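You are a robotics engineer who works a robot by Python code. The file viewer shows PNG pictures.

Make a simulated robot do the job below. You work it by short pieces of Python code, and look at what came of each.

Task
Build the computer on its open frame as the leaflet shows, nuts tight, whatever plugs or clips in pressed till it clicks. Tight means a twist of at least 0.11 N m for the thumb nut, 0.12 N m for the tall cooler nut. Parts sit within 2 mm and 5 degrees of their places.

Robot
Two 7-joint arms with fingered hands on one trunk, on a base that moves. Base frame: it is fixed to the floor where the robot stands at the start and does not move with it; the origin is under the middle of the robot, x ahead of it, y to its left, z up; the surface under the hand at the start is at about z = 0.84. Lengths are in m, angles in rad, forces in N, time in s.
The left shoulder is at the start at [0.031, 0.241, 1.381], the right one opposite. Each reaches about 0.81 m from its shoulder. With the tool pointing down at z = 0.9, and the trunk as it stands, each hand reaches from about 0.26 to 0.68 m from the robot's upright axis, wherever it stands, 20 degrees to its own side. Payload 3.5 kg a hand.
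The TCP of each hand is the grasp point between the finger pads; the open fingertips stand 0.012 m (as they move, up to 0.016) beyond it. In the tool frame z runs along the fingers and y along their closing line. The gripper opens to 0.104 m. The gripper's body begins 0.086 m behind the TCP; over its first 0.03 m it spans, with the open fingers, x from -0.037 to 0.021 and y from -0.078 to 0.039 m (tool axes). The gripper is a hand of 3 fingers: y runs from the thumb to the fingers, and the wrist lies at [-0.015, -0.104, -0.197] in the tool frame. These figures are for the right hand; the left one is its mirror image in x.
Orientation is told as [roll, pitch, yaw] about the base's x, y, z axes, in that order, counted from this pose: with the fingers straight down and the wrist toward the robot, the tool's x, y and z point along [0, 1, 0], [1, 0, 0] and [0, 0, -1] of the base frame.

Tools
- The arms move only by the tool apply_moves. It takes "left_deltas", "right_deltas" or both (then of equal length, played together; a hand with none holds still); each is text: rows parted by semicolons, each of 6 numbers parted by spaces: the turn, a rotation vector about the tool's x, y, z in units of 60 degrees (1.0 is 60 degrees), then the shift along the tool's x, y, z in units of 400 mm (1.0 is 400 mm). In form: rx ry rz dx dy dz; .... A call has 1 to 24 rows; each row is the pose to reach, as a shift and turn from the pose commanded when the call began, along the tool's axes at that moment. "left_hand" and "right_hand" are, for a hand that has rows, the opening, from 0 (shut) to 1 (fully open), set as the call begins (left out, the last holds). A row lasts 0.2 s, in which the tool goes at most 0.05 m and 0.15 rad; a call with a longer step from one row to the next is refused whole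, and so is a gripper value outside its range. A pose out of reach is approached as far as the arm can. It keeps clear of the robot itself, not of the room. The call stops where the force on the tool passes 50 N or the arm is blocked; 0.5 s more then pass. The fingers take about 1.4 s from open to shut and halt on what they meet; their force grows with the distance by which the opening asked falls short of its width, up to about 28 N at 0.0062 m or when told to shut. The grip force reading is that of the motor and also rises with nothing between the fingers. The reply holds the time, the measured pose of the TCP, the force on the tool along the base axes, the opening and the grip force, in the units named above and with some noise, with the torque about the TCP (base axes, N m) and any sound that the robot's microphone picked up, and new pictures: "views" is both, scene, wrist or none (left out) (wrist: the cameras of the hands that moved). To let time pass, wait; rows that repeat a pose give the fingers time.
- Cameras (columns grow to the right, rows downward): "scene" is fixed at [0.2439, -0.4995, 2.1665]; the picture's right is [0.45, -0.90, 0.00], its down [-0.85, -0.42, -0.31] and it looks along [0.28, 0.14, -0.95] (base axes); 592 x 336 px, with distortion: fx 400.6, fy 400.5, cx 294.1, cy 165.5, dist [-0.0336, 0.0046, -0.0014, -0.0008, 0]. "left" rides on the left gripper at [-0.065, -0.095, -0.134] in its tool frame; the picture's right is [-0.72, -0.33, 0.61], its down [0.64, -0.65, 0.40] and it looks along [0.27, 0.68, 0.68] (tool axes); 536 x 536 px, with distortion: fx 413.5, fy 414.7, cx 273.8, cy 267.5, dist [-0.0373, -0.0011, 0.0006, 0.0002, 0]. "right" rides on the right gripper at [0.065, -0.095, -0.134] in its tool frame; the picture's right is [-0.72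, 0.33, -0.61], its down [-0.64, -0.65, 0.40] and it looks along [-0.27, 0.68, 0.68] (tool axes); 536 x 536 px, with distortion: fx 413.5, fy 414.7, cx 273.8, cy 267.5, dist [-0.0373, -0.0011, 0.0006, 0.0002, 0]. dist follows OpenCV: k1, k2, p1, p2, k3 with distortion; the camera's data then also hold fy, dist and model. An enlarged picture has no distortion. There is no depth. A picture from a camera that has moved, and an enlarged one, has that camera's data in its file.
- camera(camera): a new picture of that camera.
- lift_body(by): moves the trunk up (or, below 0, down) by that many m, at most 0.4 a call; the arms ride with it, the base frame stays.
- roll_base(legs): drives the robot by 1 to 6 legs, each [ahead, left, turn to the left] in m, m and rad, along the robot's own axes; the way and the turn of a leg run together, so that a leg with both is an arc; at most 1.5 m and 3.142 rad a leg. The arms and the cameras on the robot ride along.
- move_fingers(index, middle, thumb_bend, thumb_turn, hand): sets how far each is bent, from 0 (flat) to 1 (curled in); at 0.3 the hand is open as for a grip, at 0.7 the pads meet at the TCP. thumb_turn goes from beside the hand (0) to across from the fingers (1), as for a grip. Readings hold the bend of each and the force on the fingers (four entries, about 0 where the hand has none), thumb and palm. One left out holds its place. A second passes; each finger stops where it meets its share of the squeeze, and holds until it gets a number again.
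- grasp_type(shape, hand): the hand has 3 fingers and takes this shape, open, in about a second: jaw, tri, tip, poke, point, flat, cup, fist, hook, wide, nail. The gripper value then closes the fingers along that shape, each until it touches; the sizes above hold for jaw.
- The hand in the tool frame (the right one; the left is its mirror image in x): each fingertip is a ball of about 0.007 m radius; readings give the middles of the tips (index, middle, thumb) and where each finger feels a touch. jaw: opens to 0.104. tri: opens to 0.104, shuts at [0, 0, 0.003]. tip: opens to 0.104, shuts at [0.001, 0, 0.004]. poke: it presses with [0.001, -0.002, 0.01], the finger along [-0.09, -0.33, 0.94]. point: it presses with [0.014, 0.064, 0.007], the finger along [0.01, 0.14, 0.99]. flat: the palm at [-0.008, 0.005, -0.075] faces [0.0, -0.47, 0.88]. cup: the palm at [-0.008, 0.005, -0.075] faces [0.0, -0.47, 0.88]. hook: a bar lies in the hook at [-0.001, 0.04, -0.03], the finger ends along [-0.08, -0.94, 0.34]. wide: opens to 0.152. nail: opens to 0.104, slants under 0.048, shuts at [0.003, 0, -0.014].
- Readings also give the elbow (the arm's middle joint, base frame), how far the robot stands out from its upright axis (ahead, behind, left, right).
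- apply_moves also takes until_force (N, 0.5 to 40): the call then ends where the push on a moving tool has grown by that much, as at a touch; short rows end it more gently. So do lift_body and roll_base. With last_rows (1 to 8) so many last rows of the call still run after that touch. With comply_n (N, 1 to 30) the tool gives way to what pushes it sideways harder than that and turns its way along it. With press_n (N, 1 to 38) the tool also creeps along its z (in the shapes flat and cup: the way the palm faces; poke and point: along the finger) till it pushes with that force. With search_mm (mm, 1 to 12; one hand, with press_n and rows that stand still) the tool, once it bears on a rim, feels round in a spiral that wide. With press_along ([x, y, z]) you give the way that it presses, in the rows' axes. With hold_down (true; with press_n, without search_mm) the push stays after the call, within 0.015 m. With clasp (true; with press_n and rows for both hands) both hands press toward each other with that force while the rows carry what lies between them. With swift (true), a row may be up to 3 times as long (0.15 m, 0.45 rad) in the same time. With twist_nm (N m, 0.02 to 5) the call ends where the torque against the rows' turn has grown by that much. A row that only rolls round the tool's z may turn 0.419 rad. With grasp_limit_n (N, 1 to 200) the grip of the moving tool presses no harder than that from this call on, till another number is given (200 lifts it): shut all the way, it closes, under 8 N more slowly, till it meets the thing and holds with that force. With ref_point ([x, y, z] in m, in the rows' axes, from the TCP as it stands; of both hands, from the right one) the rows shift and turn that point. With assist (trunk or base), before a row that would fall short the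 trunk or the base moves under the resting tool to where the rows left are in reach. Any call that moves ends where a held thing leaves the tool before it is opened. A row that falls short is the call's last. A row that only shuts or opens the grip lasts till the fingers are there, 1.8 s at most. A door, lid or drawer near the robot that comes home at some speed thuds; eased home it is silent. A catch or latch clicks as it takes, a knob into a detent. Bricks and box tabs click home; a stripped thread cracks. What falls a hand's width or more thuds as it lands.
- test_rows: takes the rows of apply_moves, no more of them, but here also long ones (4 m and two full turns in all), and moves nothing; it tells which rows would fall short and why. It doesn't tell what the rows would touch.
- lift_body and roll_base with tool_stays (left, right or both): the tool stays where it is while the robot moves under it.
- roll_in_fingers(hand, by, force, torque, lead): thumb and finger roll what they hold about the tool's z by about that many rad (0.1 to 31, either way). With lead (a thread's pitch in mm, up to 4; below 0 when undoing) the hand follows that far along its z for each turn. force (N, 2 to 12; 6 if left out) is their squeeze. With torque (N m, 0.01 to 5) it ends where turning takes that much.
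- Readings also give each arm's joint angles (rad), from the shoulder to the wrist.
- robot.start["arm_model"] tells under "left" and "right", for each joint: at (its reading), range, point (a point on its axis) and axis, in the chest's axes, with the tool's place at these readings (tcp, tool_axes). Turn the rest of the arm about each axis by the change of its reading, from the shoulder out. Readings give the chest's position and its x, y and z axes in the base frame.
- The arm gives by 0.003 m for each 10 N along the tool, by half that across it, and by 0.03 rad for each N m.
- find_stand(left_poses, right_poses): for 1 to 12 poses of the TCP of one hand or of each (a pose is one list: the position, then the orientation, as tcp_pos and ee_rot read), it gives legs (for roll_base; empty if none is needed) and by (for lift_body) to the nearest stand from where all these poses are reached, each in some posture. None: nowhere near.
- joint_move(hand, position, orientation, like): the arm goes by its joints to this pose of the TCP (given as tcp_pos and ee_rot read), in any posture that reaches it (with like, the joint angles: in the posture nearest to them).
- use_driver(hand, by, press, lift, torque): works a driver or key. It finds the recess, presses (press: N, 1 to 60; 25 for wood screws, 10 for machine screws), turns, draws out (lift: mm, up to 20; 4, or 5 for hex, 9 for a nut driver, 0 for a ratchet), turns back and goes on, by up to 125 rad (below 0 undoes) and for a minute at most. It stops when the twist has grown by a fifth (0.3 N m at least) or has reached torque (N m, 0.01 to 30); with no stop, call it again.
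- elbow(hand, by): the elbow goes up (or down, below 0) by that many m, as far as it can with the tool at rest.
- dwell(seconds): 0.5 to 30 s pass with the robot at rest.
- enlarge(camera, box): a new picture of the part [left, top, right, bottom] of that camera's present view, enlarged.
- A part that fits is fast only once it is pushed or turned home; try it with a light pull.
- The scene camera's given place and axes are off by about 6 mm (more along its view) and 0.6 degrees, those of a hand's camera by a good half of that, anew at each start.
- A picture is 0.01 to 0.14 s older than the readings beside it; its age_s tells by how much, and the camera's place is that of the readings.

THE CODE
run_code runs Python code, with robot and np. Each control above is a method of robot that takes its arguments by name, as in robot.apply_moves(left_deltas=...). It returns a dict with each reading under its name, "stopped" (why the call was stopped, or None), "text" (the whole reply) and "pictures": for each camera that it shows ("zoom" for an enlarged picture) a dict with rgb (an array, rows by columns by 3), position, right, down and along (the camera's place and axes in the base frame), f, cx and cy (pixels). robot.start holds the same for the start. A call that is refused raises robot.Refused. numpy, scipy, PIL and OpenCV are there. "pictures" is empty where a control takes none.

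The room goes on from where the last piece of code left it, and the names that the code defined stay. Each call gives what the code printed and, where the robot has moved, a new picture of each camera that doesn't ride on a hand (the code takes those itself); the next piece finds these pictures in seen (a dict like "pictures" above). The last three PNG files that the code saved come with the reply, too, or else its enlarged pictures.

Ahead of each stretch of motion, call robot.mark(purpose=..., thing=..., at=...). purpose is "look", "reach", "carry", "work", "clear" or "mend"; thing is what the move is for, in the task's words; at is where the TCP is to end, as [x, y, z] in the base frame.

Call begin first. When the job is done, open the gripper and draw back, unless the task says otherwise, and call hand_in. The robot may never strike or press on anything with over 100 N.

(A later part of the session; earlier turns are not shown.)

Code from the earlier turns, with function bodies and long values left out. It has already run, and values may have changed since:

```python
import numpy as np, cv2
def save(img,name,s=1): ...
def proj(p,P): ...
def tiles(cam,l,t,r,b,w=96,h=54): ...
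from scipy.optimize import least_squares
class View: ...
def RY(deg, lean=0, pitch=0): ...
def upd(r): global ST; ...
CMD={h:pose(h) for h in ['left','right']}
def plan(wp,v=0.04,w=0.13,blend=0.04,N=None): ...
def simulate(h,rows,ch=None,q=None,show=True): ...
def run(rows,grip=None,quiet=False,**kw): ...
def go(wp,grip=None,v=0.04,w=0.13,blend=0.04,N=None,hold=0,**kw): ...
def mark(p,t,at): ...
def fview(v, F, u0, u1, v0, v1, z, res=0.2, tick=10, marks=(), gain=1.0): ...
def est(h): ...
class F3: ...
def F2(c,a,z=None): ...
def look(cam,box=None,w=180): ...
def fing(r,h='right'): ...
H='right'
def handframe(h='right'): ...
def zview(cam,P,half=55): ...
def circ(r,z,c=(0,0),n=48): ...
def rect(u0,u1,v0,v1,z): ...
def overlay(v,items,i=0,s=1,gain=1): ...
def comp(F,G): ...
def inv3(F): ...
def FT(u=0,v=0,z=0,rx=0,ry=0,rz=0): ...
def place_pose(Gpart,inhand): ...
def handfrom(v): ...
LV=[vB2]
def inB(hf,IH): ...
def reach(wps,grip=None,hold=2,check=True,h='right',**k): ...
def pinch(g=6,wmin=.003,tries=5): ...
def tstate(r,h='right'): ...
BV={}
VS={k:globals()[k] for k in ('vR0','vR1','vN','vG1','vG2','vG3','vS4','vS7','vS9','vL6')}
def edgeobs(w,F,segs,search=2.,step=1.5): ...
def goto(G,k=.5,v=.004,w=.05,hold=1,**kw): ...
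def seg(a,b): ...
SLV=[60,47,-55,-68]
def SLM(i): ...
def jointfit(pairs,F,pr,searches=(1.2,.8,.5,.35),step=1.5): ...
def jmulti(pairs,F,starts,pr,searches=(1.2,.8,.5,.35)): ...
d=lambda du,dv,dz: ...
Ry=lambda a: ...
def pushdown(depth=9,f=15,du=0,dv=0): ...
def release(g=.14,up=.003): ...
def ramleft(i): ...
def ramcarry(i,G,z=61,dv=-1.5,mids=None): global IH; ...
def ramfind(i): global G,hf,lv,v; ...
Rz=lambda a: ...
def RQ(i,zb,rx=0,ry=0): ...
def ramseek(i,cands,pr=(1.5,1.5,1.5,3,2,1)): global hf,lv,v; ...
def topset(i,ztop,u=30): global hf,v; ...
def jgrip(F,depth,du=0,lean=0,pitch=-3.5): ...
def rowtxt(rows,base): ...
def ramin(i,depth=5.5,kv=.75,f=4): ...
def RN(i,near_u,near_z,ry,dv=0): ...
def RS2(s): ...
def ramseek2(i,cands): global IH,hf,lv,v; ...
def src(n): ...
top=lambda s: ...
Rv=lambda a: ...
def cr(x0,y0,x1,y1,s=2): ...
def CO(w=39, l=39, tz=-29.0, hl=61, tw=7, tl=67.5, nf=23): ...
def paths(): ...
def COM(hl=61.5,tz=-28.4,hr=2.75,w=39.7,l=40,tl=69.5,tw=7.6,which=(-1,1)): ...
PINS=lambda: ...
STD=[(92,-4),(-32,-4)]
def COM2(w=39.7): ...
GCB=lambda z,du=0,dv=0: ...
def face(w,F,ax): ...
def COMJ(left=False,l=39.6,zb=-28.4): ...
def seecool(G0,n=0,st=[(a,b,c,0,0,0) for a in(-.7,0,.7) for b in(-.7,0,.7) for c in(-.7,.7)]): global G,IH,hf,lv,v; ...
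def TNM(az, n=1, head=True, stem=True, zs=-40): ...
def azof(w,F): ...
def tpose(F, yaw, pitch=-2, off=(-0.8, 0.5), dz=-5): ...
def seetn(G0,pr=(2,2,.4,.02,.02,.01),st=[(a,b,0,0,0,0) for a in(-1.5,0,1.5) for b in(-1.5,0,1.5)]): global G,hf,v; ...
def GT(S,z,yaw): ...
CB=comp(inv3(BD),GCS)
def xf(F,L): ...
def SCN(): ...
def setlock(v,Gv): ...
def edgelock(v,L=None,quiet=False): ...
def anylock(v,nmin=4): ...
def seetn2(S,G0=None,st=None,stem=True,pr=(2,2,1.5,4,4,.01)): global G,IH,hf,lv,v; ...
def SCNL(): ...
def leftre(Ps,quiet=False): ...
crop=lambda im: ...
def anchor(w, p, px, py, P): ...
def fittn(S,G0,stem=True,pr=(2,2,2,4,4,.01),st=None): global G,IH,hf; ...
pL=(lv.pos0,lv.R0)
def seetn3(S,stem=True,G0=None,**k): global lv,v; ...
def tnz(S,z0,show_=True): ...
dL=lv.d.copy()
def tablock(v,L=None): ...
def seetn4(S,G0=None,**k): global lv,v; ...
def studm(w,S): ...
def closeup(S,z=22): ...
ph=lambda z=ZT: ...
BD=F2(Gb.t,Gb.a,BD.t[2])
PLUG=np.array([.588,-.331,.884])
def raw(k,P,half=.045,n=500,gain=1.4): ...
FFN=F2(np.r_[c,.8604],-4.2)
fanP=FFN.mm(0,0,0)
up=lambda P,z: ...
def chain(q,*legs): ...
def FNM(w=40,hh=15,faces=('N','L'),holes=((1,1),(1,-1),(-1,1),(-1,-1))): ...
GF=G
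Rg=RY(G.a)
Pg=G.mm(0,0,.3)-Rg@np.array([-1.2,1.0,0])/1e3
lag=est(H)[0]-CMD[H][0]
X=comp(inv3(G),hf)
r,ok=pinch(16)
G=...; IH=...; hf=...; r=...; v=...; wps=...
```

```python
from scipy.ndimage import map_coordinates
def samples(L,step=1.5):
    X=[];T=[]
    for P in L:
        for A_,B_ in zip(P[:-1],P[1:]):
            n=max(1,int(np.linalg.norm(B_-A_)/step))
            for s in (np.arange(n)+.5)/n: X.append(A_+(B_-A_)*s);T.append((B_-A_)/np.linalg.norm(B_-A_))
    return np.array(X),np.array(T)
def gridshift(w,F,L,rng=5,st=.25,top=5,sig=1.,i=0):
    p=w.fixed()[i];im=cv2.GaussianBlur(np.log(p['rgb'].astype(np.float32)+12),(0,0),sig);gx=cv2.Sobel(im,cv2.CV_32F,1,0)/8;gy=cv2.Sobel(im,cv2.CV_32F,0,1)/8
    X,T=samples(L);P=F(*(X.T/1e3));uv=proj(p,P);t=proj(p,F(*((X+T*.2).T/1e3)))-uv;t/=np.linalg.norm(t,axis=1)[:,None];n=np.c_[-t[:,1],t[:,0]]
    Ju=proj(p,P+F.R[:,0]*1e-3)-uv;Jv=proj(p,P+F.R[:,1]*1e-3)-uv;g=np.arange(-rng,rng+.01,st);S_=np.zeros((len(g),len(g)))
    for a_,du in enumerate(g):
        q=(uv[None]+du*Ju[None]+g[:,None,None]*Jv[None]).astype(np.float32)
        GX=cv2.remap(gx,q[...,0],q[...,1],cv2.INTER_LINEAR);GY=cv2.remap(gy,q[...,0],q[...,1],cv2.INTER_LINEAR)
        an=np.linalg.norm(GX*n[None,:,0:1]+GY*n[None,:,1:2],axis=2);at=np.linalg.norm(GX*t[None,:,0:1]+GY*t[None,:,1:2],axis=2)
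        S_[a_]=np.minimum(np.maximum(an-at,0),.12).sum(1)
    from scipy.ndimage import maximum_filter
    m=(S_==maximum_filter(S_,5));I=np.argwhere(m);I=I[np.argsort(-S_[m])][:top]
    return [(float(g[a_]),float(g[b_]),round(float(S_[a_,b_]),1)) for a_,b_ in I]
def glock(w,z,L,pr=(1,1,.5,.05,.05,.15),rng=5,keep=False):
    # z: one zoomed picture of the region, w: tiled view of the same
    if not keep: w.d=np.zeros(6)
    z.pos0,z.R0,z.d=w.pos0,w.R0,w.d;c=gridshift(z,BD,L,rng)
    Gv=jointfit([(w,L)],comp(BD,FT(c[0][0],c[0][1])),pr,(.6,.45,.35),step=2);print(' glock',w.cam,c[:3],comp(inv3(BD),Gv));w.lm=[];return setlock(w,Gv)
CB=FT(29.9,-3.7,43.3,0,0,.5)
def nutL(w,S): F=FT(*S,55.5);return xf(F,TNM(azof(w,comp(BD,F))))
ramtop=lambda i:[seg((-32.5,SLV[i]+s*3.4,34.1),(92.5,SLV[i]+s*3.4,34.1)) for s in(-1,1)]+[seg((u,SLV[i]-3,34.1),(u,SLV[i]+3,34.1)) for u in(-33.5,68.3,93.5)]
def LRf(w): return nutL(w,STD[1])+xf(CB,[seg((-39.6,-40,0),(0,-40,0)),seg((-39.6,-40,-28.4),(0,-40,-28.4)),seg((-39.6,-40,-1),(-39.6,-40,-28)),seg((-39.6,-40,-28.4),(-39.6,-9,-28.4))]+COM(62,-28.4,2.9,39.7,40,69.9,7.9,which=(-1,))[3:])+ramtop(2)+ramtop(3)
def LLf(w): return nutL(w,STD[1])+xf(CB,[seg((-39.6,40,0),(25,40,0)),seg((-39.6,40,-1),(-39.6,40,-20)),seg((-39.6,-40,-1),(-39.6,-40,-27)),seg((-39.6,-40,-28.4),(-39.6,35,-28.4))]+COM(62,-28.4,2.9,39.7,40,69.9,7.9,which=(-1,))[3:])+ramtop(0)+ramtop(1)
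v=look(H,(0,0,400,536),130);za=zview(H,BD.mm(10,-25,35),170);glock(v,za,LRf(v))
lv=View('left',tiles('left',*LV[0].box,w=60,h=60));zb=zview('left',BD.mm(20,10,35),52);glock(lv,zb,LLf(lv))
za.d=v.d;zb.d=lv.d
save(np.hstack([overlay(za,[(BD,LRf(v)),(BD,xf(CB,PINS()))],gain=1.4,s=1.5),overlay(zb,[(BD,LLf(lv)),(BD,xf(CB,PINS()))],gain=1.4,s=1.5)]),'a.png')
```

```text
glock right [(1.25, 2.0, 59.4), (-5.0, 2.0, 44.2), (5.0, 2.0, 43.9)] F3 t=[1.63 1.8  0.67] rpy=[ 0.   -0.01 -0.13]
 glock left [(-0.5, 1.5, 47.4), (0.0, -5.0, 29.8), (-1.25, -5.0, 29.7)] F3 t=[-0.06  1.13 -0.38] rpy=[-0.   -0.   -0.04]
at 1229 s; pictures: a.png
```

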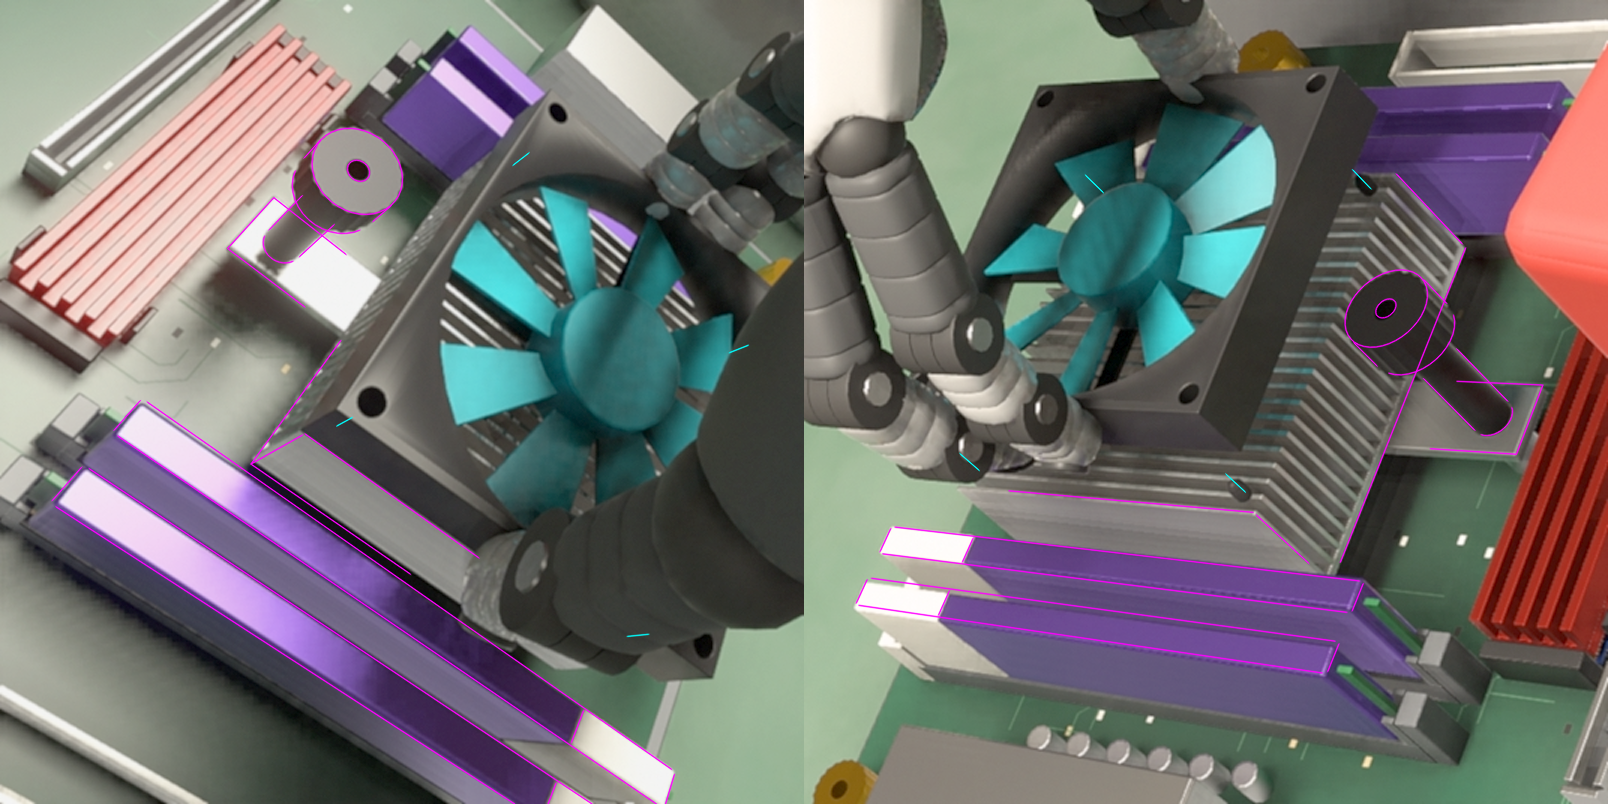

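```python
def FNL(w=40,hh=15):
    return FNM(faces=('L',))+[seg((w,w,-hh),(w,15,-hh)),seg((w,w,-1),(w,w,-hh+1))]
def seefan(G0=None,relock_=True,st=[(a,b,c,0,0,0) for a in(-1,0,1) for b in(-1,0,1) for c in(-1,1)]):
    global v,lv,hf,G,IH
    if relock_:
        v=look(H,(0,0,400,536),130);glock(v,zview(H,BD.mm(10,-25,35),170),LRf(v))
        lv=View('left',tiles('left',*LV[0].box,w=60,h=60));glock(lv,zview('left',BD.mm(20,10,35),52),LLf(lv))
    hf=handfrom(v);G=jmulti([(v,FNM()),(lv,FNL())],G0 or comp(hf,IH),st,(2,2,2,1.5,1.5,1),(1.4,.9,.5,.35));IH=comp(inv3(hf),G)
    X=comp(inv3(comp(BD,CB)),G);print(' on cooler',X,' IH',IH)
    print(' holes',[np.round(X.mm(a*35.75,b*35.75,-15)*1e3-[-b*35.75,a*35.75,0],1).tolist() for a in(-1,1) for b in(-1,1)])
    a=zview(H,G.mm(0,0,-15),190);a.d=v.d;b=zview('left',G.mm(0,0,-15),50);b.pos0,b.R0,b.d=lv.pos0,lv.R0,lv.d
    save(np.hstack([overlay(a,[(G,FNM()),(BD,LRf(v))],gain=1.4,s=1.5),overlay(b,[(G,FNL()),(BD,LLf(lv)),(BD,xf(CB,PINS()))],gain=1.4,s=1.5)]),'a.png')
seefan(relock_=False)
```

```text
scores [374, 374, 369, 367, 364, 363, 363, 362, 361, 360, 360, 359, 358, 325, 321, 268, 266, 253]
 on cooler F3 t=[-3.44 -5.04 28.6 ] rpy=[ 0.43  0.81 90.42]  IH F3 t=[-0.53 -0.92 -0.03] rpy=[ 0.5   0.6  -0.23]
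 holes [[-3.3, -5.0, 13.8], [-3.3, -5.5, 14.4], [-3.8, -5.0, 12.8], [-3.8, -5.5, 13.4]]
at 1229 s; pictures: a.png
```

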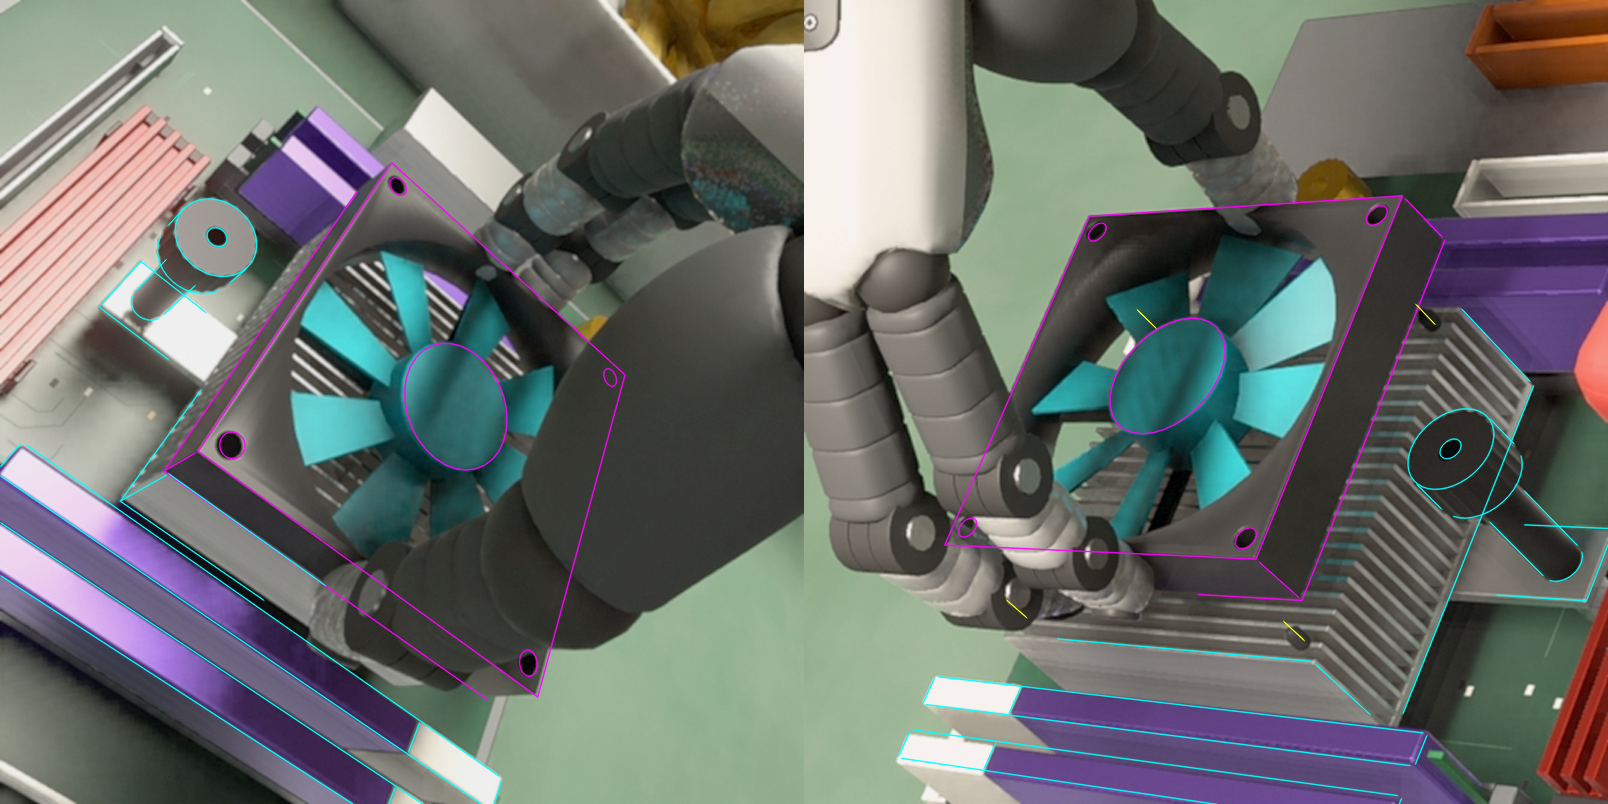

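```python
GFC=lambda z:comp(comp(BD,CB),FT(0,0,15+z,rz=90))
r=goto(GFC(7.0),v=.005)
seefan()
```

```text
lag [-1.1 -3.2  0.3]
  t 1230.2 None yaw 103.7 T [0.01, 0.03, 0.0] F [0.4, 0.7, -0.8] w 0.0741 [10.6, 4.9, 0.0, 0.0, 15.5, 0.1] [[6.1, 40.0, 4.2], [-10.4, 39.6, 4.1], [-0.4, -40.1, 2.8]] {}
 glock right [(-0.25, 1.5, 53.9), (-3.5, 1.5, 42.1), (3.5, 1.5, 39.9)] F3 t=[ 0.15  1.53 -0.3 ] rpy=[-0.01 -0.   -0.15]
 glock left [(-0.5, 1.75, 46.6), (3.25, 1.75, 29.9), (-1.25, -5.0, 28.1)] F3 t=[ 0.16  1.1  -0.8 ] rpy=[-0.01  0.   -0.14]
  scores [385, 385, 385, 385, 385, 385, 385, 384, 383, 383, 383, 383, 382, 382, 380, 352, 324, 290]
 on cooler F3 t=[ 0.57  0.9  21.79] rpy=[ 0.03 -0.11 89.82]  IH F3 t=[-0.72 -0.85  0.26] rpy=[ 0.37  0.78 -0.27]
 holes [[0.5, 0.8, 6.7], [0.5, 1.0, 6.7], [0.7, 0.8, 6.8], [0.7, 1.0, 6.9]]
at 1230 s; pictures: scene, a.png
```

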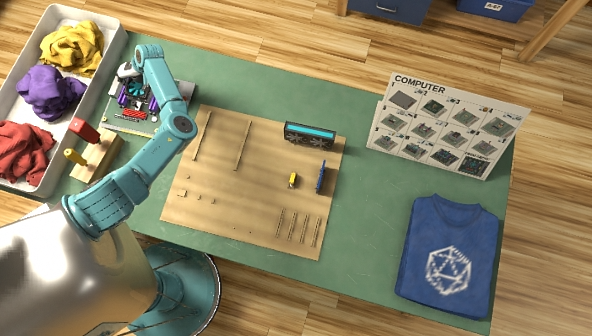

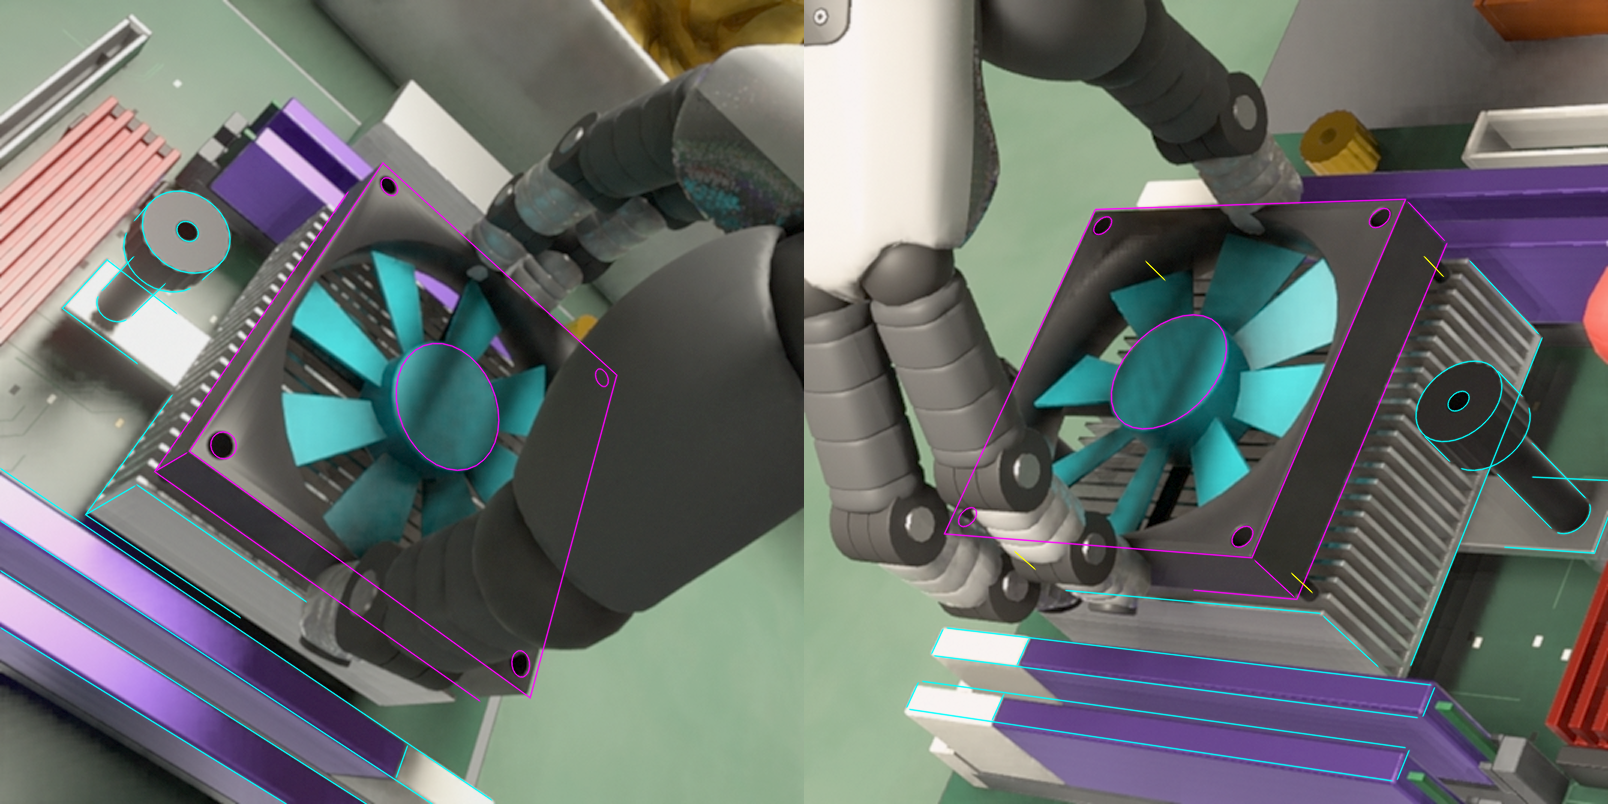

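```python
mark('work','fan',BD.mm(30,-4,58))
p,R=CMD[H]
W=[(p+d(-.5,-.7,-z),Rz(.15)@R) for z in(.6,2,3.5,5,6.5,8,9.5,11)]
r=run({H:W},until_force=9,quiet=True);tstate(r)
seefan()
```

```text
t 1232.3 None yaw 103.9 T [-0.15, -0.02, 0.04] F [-2.9, -0.7, 5.5] w 0.0742 [11.2, 5.1, 0.0, 0.1, 15.6, 0.0] [[5.5, 39.6, 4.5], [-10.5, 40.1, 3.4], [1.2, -40.1, 3.2]] {'heard': 'snap'}
 glock right [(0.75, 1.0, 54.7), (-2.25, 1.0, 42.6), (-4.75, 1.0, 41.1)] F3 t=[ 1.23  1.08 -0.37] rpy=[ 0.01  0.01 -0.17]
 glock left [(-0.5, 3.0, 47.5), (-0.75, -4.0, 29.7), (-4.5, 3.0, 29.0)] F3 t=[-0.14  2.85 -0.44] rpy=[-0.04 -0.01 -0.04]
  scores [368, 366, 364, 363, 363, 363, 363, 362, 362, 361, 361, 361, 358, 357, 350, 342, 213, 200]
 on cooler F3 t=[-0.01  0.54 14.71] rpy=[ 0.47  0.43 89.93]  IH F3 t=[-0.6  -0.23  0.45] rpy=[ 0.8   1.18 -0.38]
 holes [[-0.2, 0.4, -0.3], [-0.2, 0.5, 0.3], [-0.1, 0.4, -0.9], [-0.1, 0.5, -0.3]]
at 1232 s; pictures: scene, a.png
```

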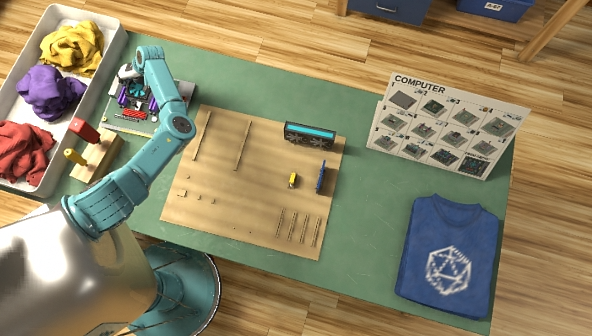

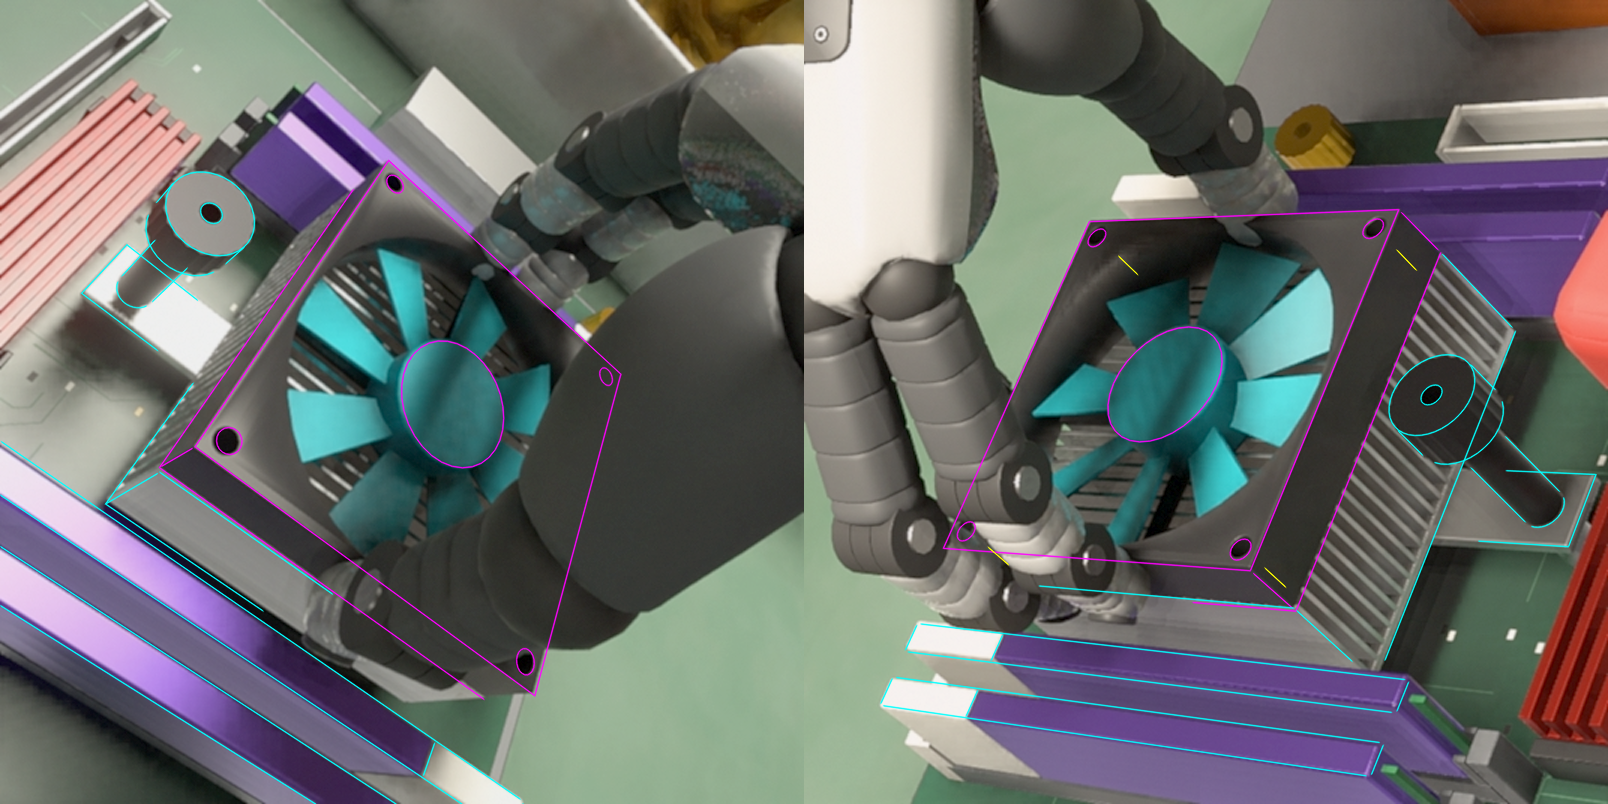

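```python
mark('clear','fan',BD.mm(30,-4,90))
p,R=CMD[H];lag=est(H)[0]-p
r=run({H:[(p+lag*[0,0,.7],R)]},grip={H:.92},grasp_limit_n=200,quiet=True);tstate(r)
def PLM(side,end,pl=22,pt=1.,ph=25,bl=15.5,bw=6.75,b0=3,b1=22,cl=25,cw=4.25,ch=38.5,conn=True,cz=None):
    s,e=side,end
    L=[seg((-pl,a*pt,0),(pl,a*pt,0)) for a in(-1,1)]+[seg((a*pl,s*pt,-.5),(a*pl,s*pt,-ph+.5)) for a in(-1,1)]
    L+=[seg((-bl,s*bw,-b0),(bl,s*bw,-b0)),seg((-bl,-s*bw,-b0),(bl,-s*bw,-b0)),seg((-bl,s*bw,-b1),(bl,s*bw,-b1))]+[seg((a*bl,s*bw,-b0-.5),(a*bl,s*bw,-b1+.5)) for a in(-1,1)]+[seg((a*bl,s*1.5,-b0),(a*bl,s*bw,-b0)) for a in(-1,1)]
    if conn:
        cz=cz or ch
        L+=[seg((a*bl*1.1,s*cw,-ph),(a*cl,s*cw,-ph)) for a in(-1,1)]+[seg((e*cl,-cw,-ph),(e*cl,cw,-ph))]+[seg((a*cl,s*cw,-ph-.5),(a*cl,s*cw,-cz+.5)) for a in(-1,1)]+[seg((e*cl,-s*cw,-ph-.5),(e*cl,-s*cw,-cz+.5))]
        if cz==ch: L+=[seg((-cl,s*cw,-ch),(cl,s*cw,-ch)),seg((e*cl,-cw,-ch),(e*cl,cw,-ch))]
    return L
def se(w,F): c=F.inv(w.pose()[0]);return int(np.sign(c[1])),int(np.sign(c[0]))
FP0=F2(PLUG,12);o=[];PF={}
for k in('vK1','vA1','vG2'):
    w=VS[k];L=PLM(*se(w,FP0),cz=34)
    PF[k]=jmulti([(w,L)],FP0,[(a,b,0,0,0,c) for a in(-2,0,2) for b in(-2,0,2) for c in(-2,2)],(3,3,.3,.05,.05,3),(1.6,1,.6,.4));print(k,PF[k],se(w,FP0))
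    F=PF[k];s=se(w,F)[0]
    Ff=comp(F,F3(np.array([0,s*.00425,0]),np.array([[0,s,0],[0,0,s],[1,0,0.]])))
    pos=w.pose()[0];P=F.mm(0,0,-18);dv=(P-pos);dv/=np.linalg.norm(dv);rt=np.cross(dv,[0,0,1]);rt/=np.linalg.norm(rt);up_=np.cross(rt,dv)
    im=raw(k,P,.034,520);pp=dict(position=pos,along=dv,right=rt,down=-up_,f=np.linalg.norm(P-pos)*520/.068,cx=260,cy=260)
    for Q in L:
        uv=proj(pp,F(*(Q.T/1e3)));cv2.polylines(im,[np.round(uv*16).astype(np.int32)],False,(255,0,255),1,cv2.LINE_AA,4)
    o.append(im)
save(np.hstack(o),'a.png')
```

```text
t 1233.1 None yaw 103.7 T [0.03, -0.02, -0.02] F [-0.4, 0.1, 0.6] w 0.0821 [0.1, 0.0, 0.1, 0.0, 0.1, 0.1] [] {}
  scores [137, 137, 136, 135, 115, 115, 113, 102, 101, 99, 87, 80, 79, 79, 79, 78, 75, 71]
vK1 F3 t=[ 586.22 -328.44  883.91] rpy=[-0.01  0.01 11.91] (1, -1)
  scores [106, 106, 104, 101, 90, 87, 85, 78, 78, 77, 77, 76, 74, 73, 71, 71, 71, 71]
vA1 F3 t=[ 589.29 -329.46  884.04] rpy=[-0.   -0.   11.45] (-1, -1)
  scores [113, 108, 108, 108, 107, 106, 103, 87, 86, 86, 80, 79, 78, 77, 75, 60, 59, 56]
vG2 F3 t=[ 586.84 -331.03  884.2 ] rpy=[-0.   -0.   12.04] (1, -1)
at 1233 s; pictures: scene, a.png
```

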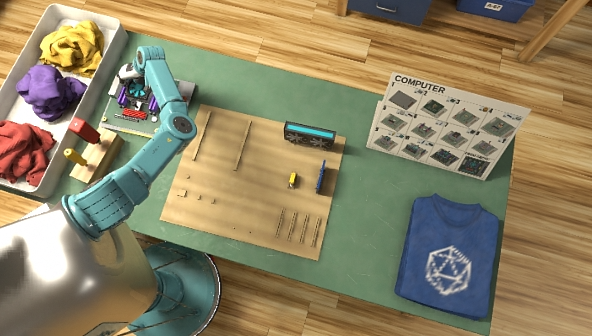

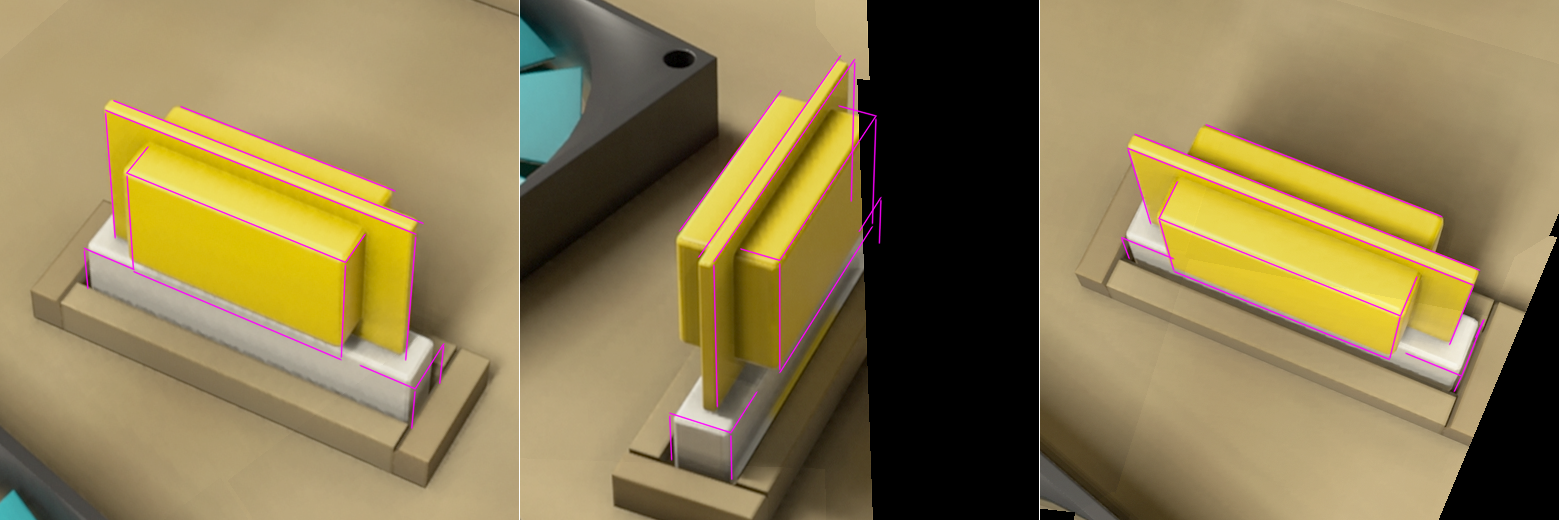

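```python
def paramfit(fn,par,sig,items,searches=(1.2,.8,.5,.35),ppr=(2,2,.5,.1,.1,1)):
    # items: [(view,F,args)] ; fn(*args,**par) -> list of polylines
    names=list(sig);x=np.zeros(len(names)+6*len(items));pr=np.r_[[sig[n] for n in names],np.tile(ppr,len(items))]
    P_=lambda x:{**par,**{n:par[n]+x[i] for i,n in enumerate(names)}}
    F_=lambda x,j:comp(items[j][1],FT(*x[len(names)+6*j:len(names)+6*j+6]))
    for sr in searches:
        OBS=[]
        for j,(w,F,a) in enumerate(items):
            L=fn(*a,**P_(x))
            for li,Q in enumerate(L):
                for si in range(len(Q)-1):
                    A_,B_=Q[si],Q[si+1]
                    for o in edgeobs(w,F_(x,j),[Q[si:si+2]],sr,1.2): OBS.append((j,li,si,float((o[0]-A_)@(B_-A_)/((B_-A_)@(B_-A_))),o))
        def res(x):
            Ls=[fn(*a,**P_(x)) for w,F,a in items];Fs=[F_(x,j) for j in range(len(items))];e=[]
            for j,li,si,s,o in OBS:
                Q=Ls[j][li];X=Q[si]+(Q[si+1]-Q[si])*s;r_=((proj(o[1],Fs[j].mm(*X))-o[2])@o[3])/o[4]/(sr*.15);e.append(o[5]*r_/(1+r_**2)**.4*.5)
            return np.r_[e,x/pr]
        x=least_squares(res,x,x_scale=np.minimum(pr,1),max_nfev=12).x
    return P_(x),[F_(x,j) for j in range(len(items))]
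par=dict(pl=22,pt=1.,ph=24.3,bl=15.5,bw=6.75,b0=3,b1=21,cl=24.5,cw=3.8,cz=33)
items=[(VS[k],PF[k],se(VS[k],FP0)) for k in PF]
PP,Fs=paramfit(PLM,par,dict(pl=.5,pt=.3,ph=1,bl=.5,bw=.5,b0=1,b1=1,cl=1,cw=.6),items);print({k:round(x,2) for k,x in PP.items()},Fs)
def rawov(w,F,L,P,half=.034,n=520,gain=1.4):
    pos=w.pose()[0];dv=(P-pos);dv/=np.linalg.norm(dv);rt=np.cross(dv,[0,0,1]);rt/=np.linalg.norm(rt);up_=np.cross(rt,dv)
    im=fview(w,F3(P,np.c_[up_,-rt,-dv]),-half*1e3,half*1e3,-half*1e3,half*1e3,0,2e3*half/n,0,gain=gain);pp=dict(position=pos,along=dv,right=rt,down=-up_,f=np.linalg.norm(P-pos)*n/2/half,cx=n/2,cy=n/2)
    for j,(F_,L_) in enumerate([(F,L)] if not isinstance(F,list) else F):
      for Q in L_:
        uv=proj(pp,F_(*(Q.T/1e3)));cv2.polylines(im,[np.round(uv*16).astype(np.int32)],False,[(255,0,255),(0,255,255),(255,255,0)][j%3],1,cv2.LINE_AA,4)
    return im
save(np.hstack([rawov(w,F,PLM(*a,**PP),F.mm(0,0,-18)) for (w,_,a),F in zip(items,Fs)]),'a.png')
lv=View('left',tiles('left',*LV[0].box,w=60,h=60));glock(lv,zview('left',BD.mm(20,10,35),52),LLf(lv))
SOK=[rect(-22.5,32,-104.7,-92.3,12)]
b=zview('left',BD.mm(5,-98.5,8),19);b.pos0,b.R0,b.d=lv.pos0,lv.R0,lv.d
o=[rawov(b,BD,SOK,BD.mm(5,-98.5,8),.036)]
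for k,(vv,Fb) in BV.items(): o.append(rawov(vv,Fb,SOK,Fb.mm(5,-98.5,8),.036))
save(np.vstack([np.hstack(o[:3]),np.hstack(o[3:]+[o[0]*0])]),'b.png')
```

```text
{'pl': np.float64(21.8), 'pt': np.float64(0.99), 'ph': np.float64(24.77), 'bl': np.float64(15.59), 'bw': np.float64(6.98), 'b0': np.float64(3.32), 'b1': np.float64(19.28), 'cl': np.float64(24.38), 'cw': np.float64(4.06), 'cz': 33} [F3 t=[ 586.5  -328.61  883.67] rpy=[-0.06  0.05 12.01], F3 t=[ 588.25 -329.85  884.22] rpy=[-0.05  0.01 12.  ], F3 t=[ 586.69 -331.08  884.16] rpy=[ 0.01 -0.06 12.14]]
 glock left [(-0.25, 1.25, 45.4), (2.0, 1.25, 33.6), (-5.0, 1.25, 27.9)] F3 t=[ 0.09  1.32 -0.23] rpy=[-0.04  0.    0.02]
at 1233 s; pictures: a.png, b.png
```

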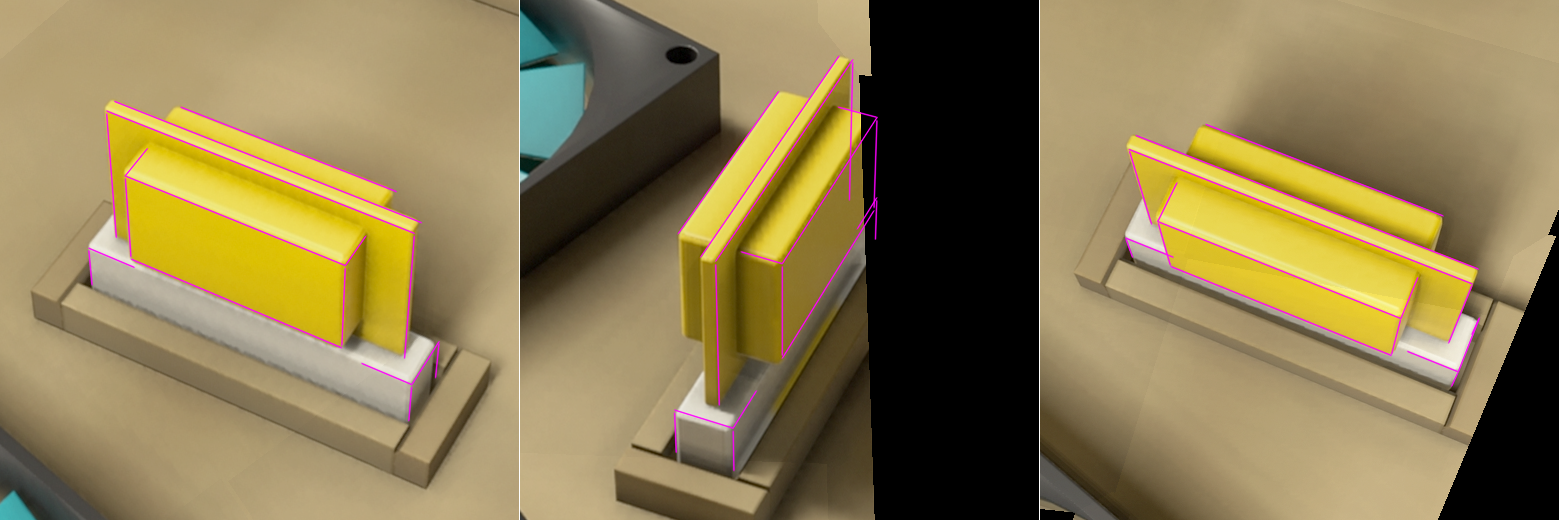

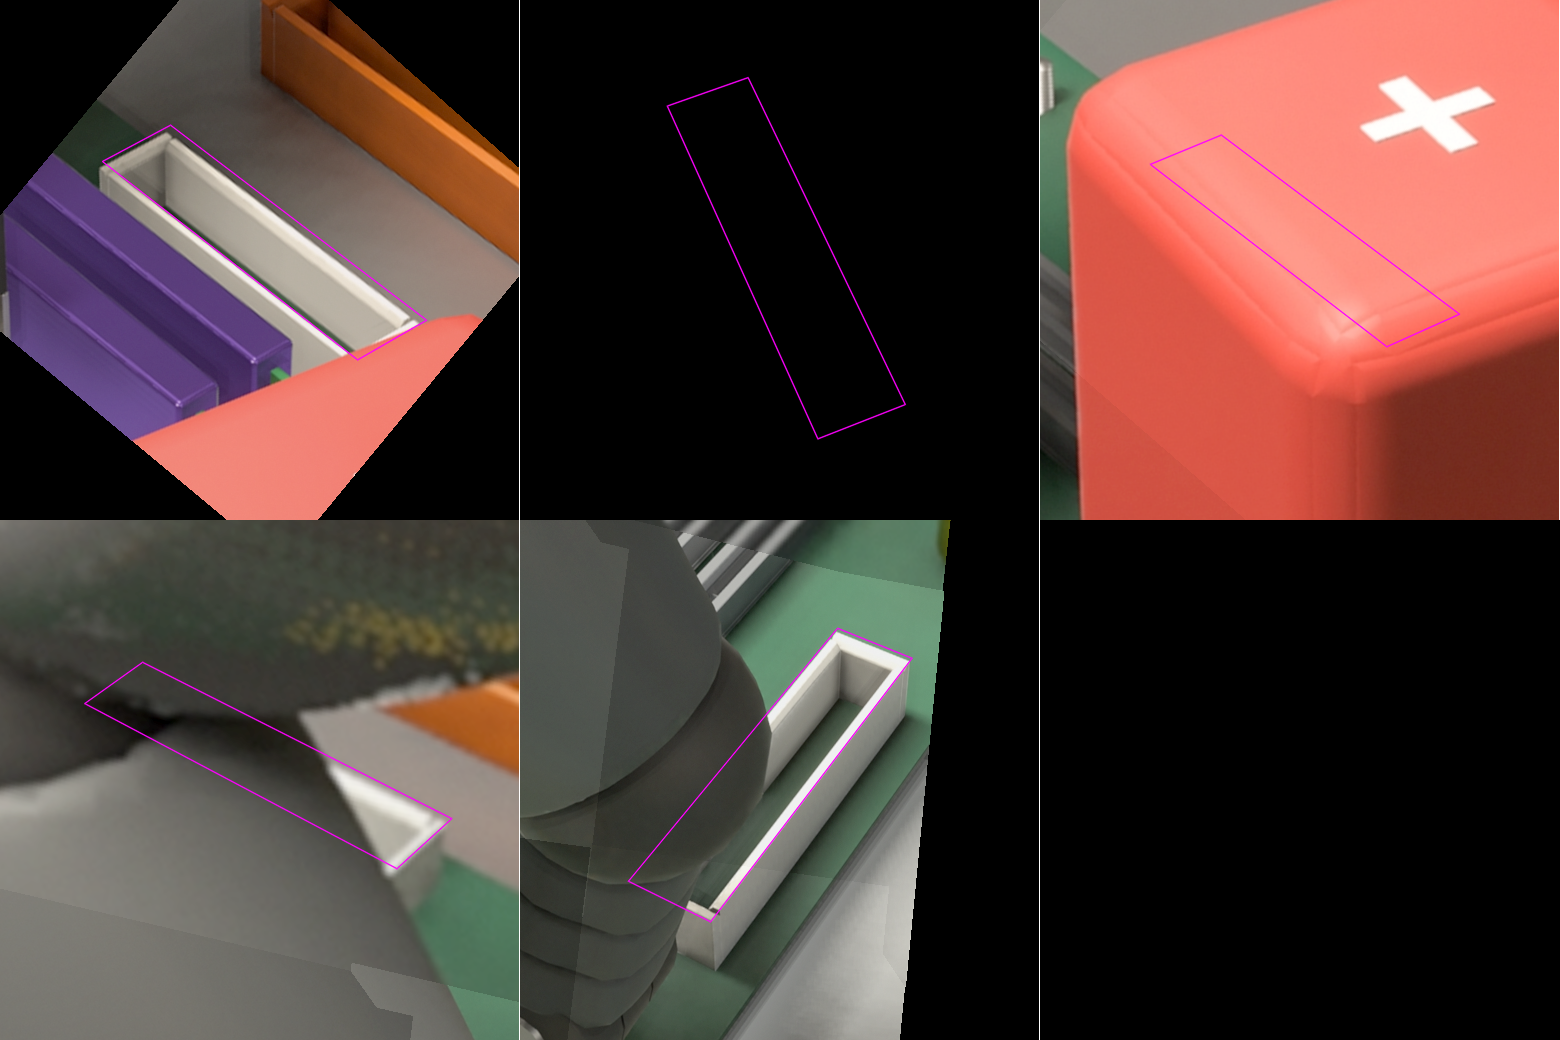

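```python
PP={k:float(x) for k,x in PP.items()};PP.pop('cz');PP['ph']=24.5
FP0=F2(np.array([.5873,-.3298,.884]),12.05)
mark('reach','power plug',FP0.mm(0,0,-4))
p,R=CMD[H]
wps=[(p+[0,0,.03],R),(p+[0,-.06,.05],RY(80)),(np.array([.625,-.02,.975]),RY(15)),(FP0.mm(5,50,62),RY(-62)),(FP0.mm(0,0,24),RY(-78))]
rows=plan({H:wps},.04,.14,.03);simulate(H,rows[H]);print(len(rows[H]))
print(robot.test_rows(right_deltas=rowtxt(rows[H][:24],CMD[H]))['text'][:200])
```

```text
right rows 25 err 0.0001 margin 0.27 clear 0.076 ssd row 24 elbow [ 0.2726 -0.2576  1.0907] q [-0.64  0.34  1.16  1.78  0.13 -1.65  1.46]
25
every row is in reach
right fingertips at the last pose, as now bent (base frame): [[0.606, -0.37, 0.91], [0.59, -0.374, 0.909], [0.575, -0.272, 0.911]]
at 1233 s; pictures: scene
```

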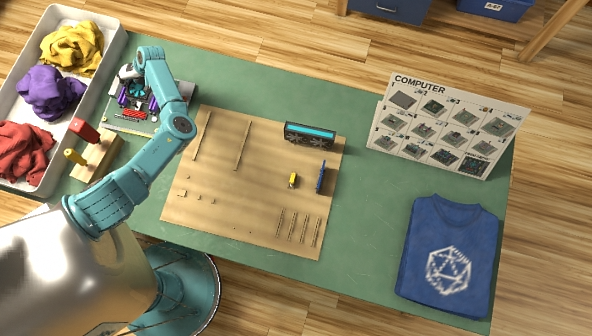

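```python
r=go({H:[(p+[0,0,.024],R)]},v=.025,quiet=True);tstate(r)
r=reach(wps[1:],grip=.3,w=.14,blend=.03,hold=1);fing(r)
v=look(H,(0,100,400,536),130);hf=handframe()
def PLv(w,F,**k): return PLM(*se(w,F),**{**PP,**k})
G=jmulti([(v,PLv(v,FP0,cz=33))],FP0,[(a,b,0,0,0,0) for a in(-2,0,2) for b in(-2,0,2)],(3,3,1,.05,.05,.5),(1.6,1,.6,.4));print(G,comp(inv3(G),hf))
save(np.hstack([v.fixed()[0]['rgb'],overlay(zview(H,G.mm(0,0,-15),75),[(G,PLv(v,G,cz=33))],gain=1.3)]),'a.png')
```

```text
t 1233.9 None yaw 103.7 T [-0.01, -0.03, 0.04] F [-0.2, 1.1, 0.1] w 0.0975 [0.0, 0.1, 0.0, 0.1, 0.1, 0.0] [] {}
right rows 25 err 0.0001 margin 0.27 clear 0.076 ssd row 24 elbow [ 0.2726 -0.2565  1.0898] q [-0.64  0.34  1.17  1.78  0.12 -1.65  1.46]
t 1239.7 stopped None {}
  right [ 0.5895 -0.3305  0.9077] [  0.2  -0.1 -78.2] F [-0.6, 0.3, -0.3] T [-0.03, 0.04, 0.01] w 0.0301 g 0.1 el [0.2746, -0.2438, 1.0784]
  err right [ 2.6 -1.4 -0.1 -0.7 -5.9 -2.5]
    [0.58, 0.58, 0.59, 1.0] [[0.0064, 0.0221, 0.0044], [-0.011, 0.0214, 0.0035], [0.0006, -0.0244, 0.0034]] [0.0, 0.0, 0.1, 0.0, 0.0, 0.0] None
  scores [126, 112, 87, 71, 69, 68, 67, 59, 49]
F3 t=[ 587.97 -329.53  884.22] rpy=[-0.   -0.01 12.02] F3 t=[ 1.54 -2.05 23.64] rpy=[  0.32  -0.11 -90.16]
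at 1240 s; pictures: scene, a.png
```

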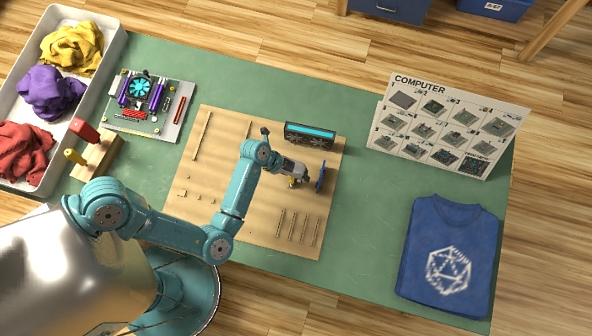

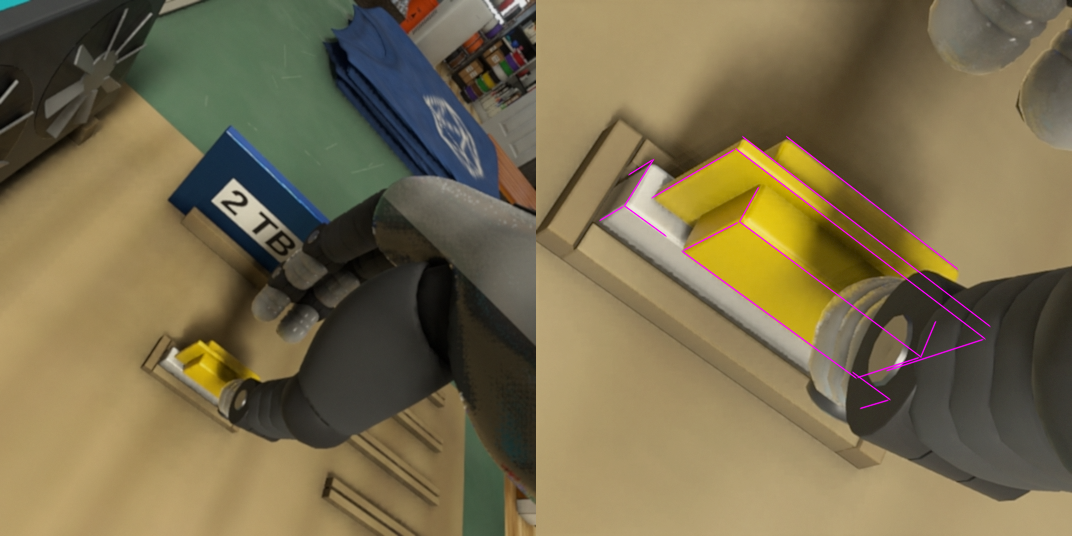

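```python
VS['vP1']=look(H,(0,0,400,400),110)
GP=G
def jg(F,depth,yaw,du=0,pitch=-2.5,off=(-1.2,-.8,3.4)):
    R_=RY(yaw,0,pitch);return (F.mm(du,0,-depth)-R_@np.array(off)/1e3,R_)
tg=jg(GP,8.5,GP.a-90);lag=est(H)[0]-CMD[H][0]
r=reach([(tg[0]-.6*lag+[0,0,.018],tg[1]),(tg[0]-.6*lag,tg[1])],grip=.25,v=.014,blend=.01,hold=1,until_force=3)
v=look(H,(60,200,400,460),110);hf=handframe()
G=jmulti([(v,PLv(v,GP,cz=33))],GP,[(a,b,0,0,0,0) for a in(-1.5,0,1.5) for b in(-1.5,0,1.5)],(2,2,1,.05,.05,.5),(1.4,1,.6,.4));X=comp(inv3(G),hf);print(G,X)
save(overlay(zview(H,G.mm(0,0,-15),90),[(G,PLv(v,G,cz=33))],gain=1.3,s=1.5),'a.png')
```

```text
right rows 4 err 0.0000 margin 0.37 clear 0.053 plug row 3 elbow [ 0.2699 -0.2347  1.0725] q [-0.56  0.29  1.13  1.71 -0.01 -1.57  1.44]
t 1241.5 stopped None {}
  right [ 0.5889 -0.33    0.8787] [  0.5  -2.7 -78.1] F [0.1, 0.5, -0.1] T [0.03, -0.01, -0.02] w 0.0259 g 0.0 el [0.2685, -0.232, 1.0743]
  err right [  2.1  -1.2   0.1  -0.8 -10.2  -1.8]
  scores [115, 113, 106, 105, 101, 80, 68, 67, 62]
F3 t=[ 588.54 -328.52  885.3 ] rpy=[ 0.01 -0.01 12.02] F3 t=[ 0.93 -1.98 -5.93] rpy=[  0.56  -2.68 -90.13]
at 1242 s; pictures: scene, a.png
```

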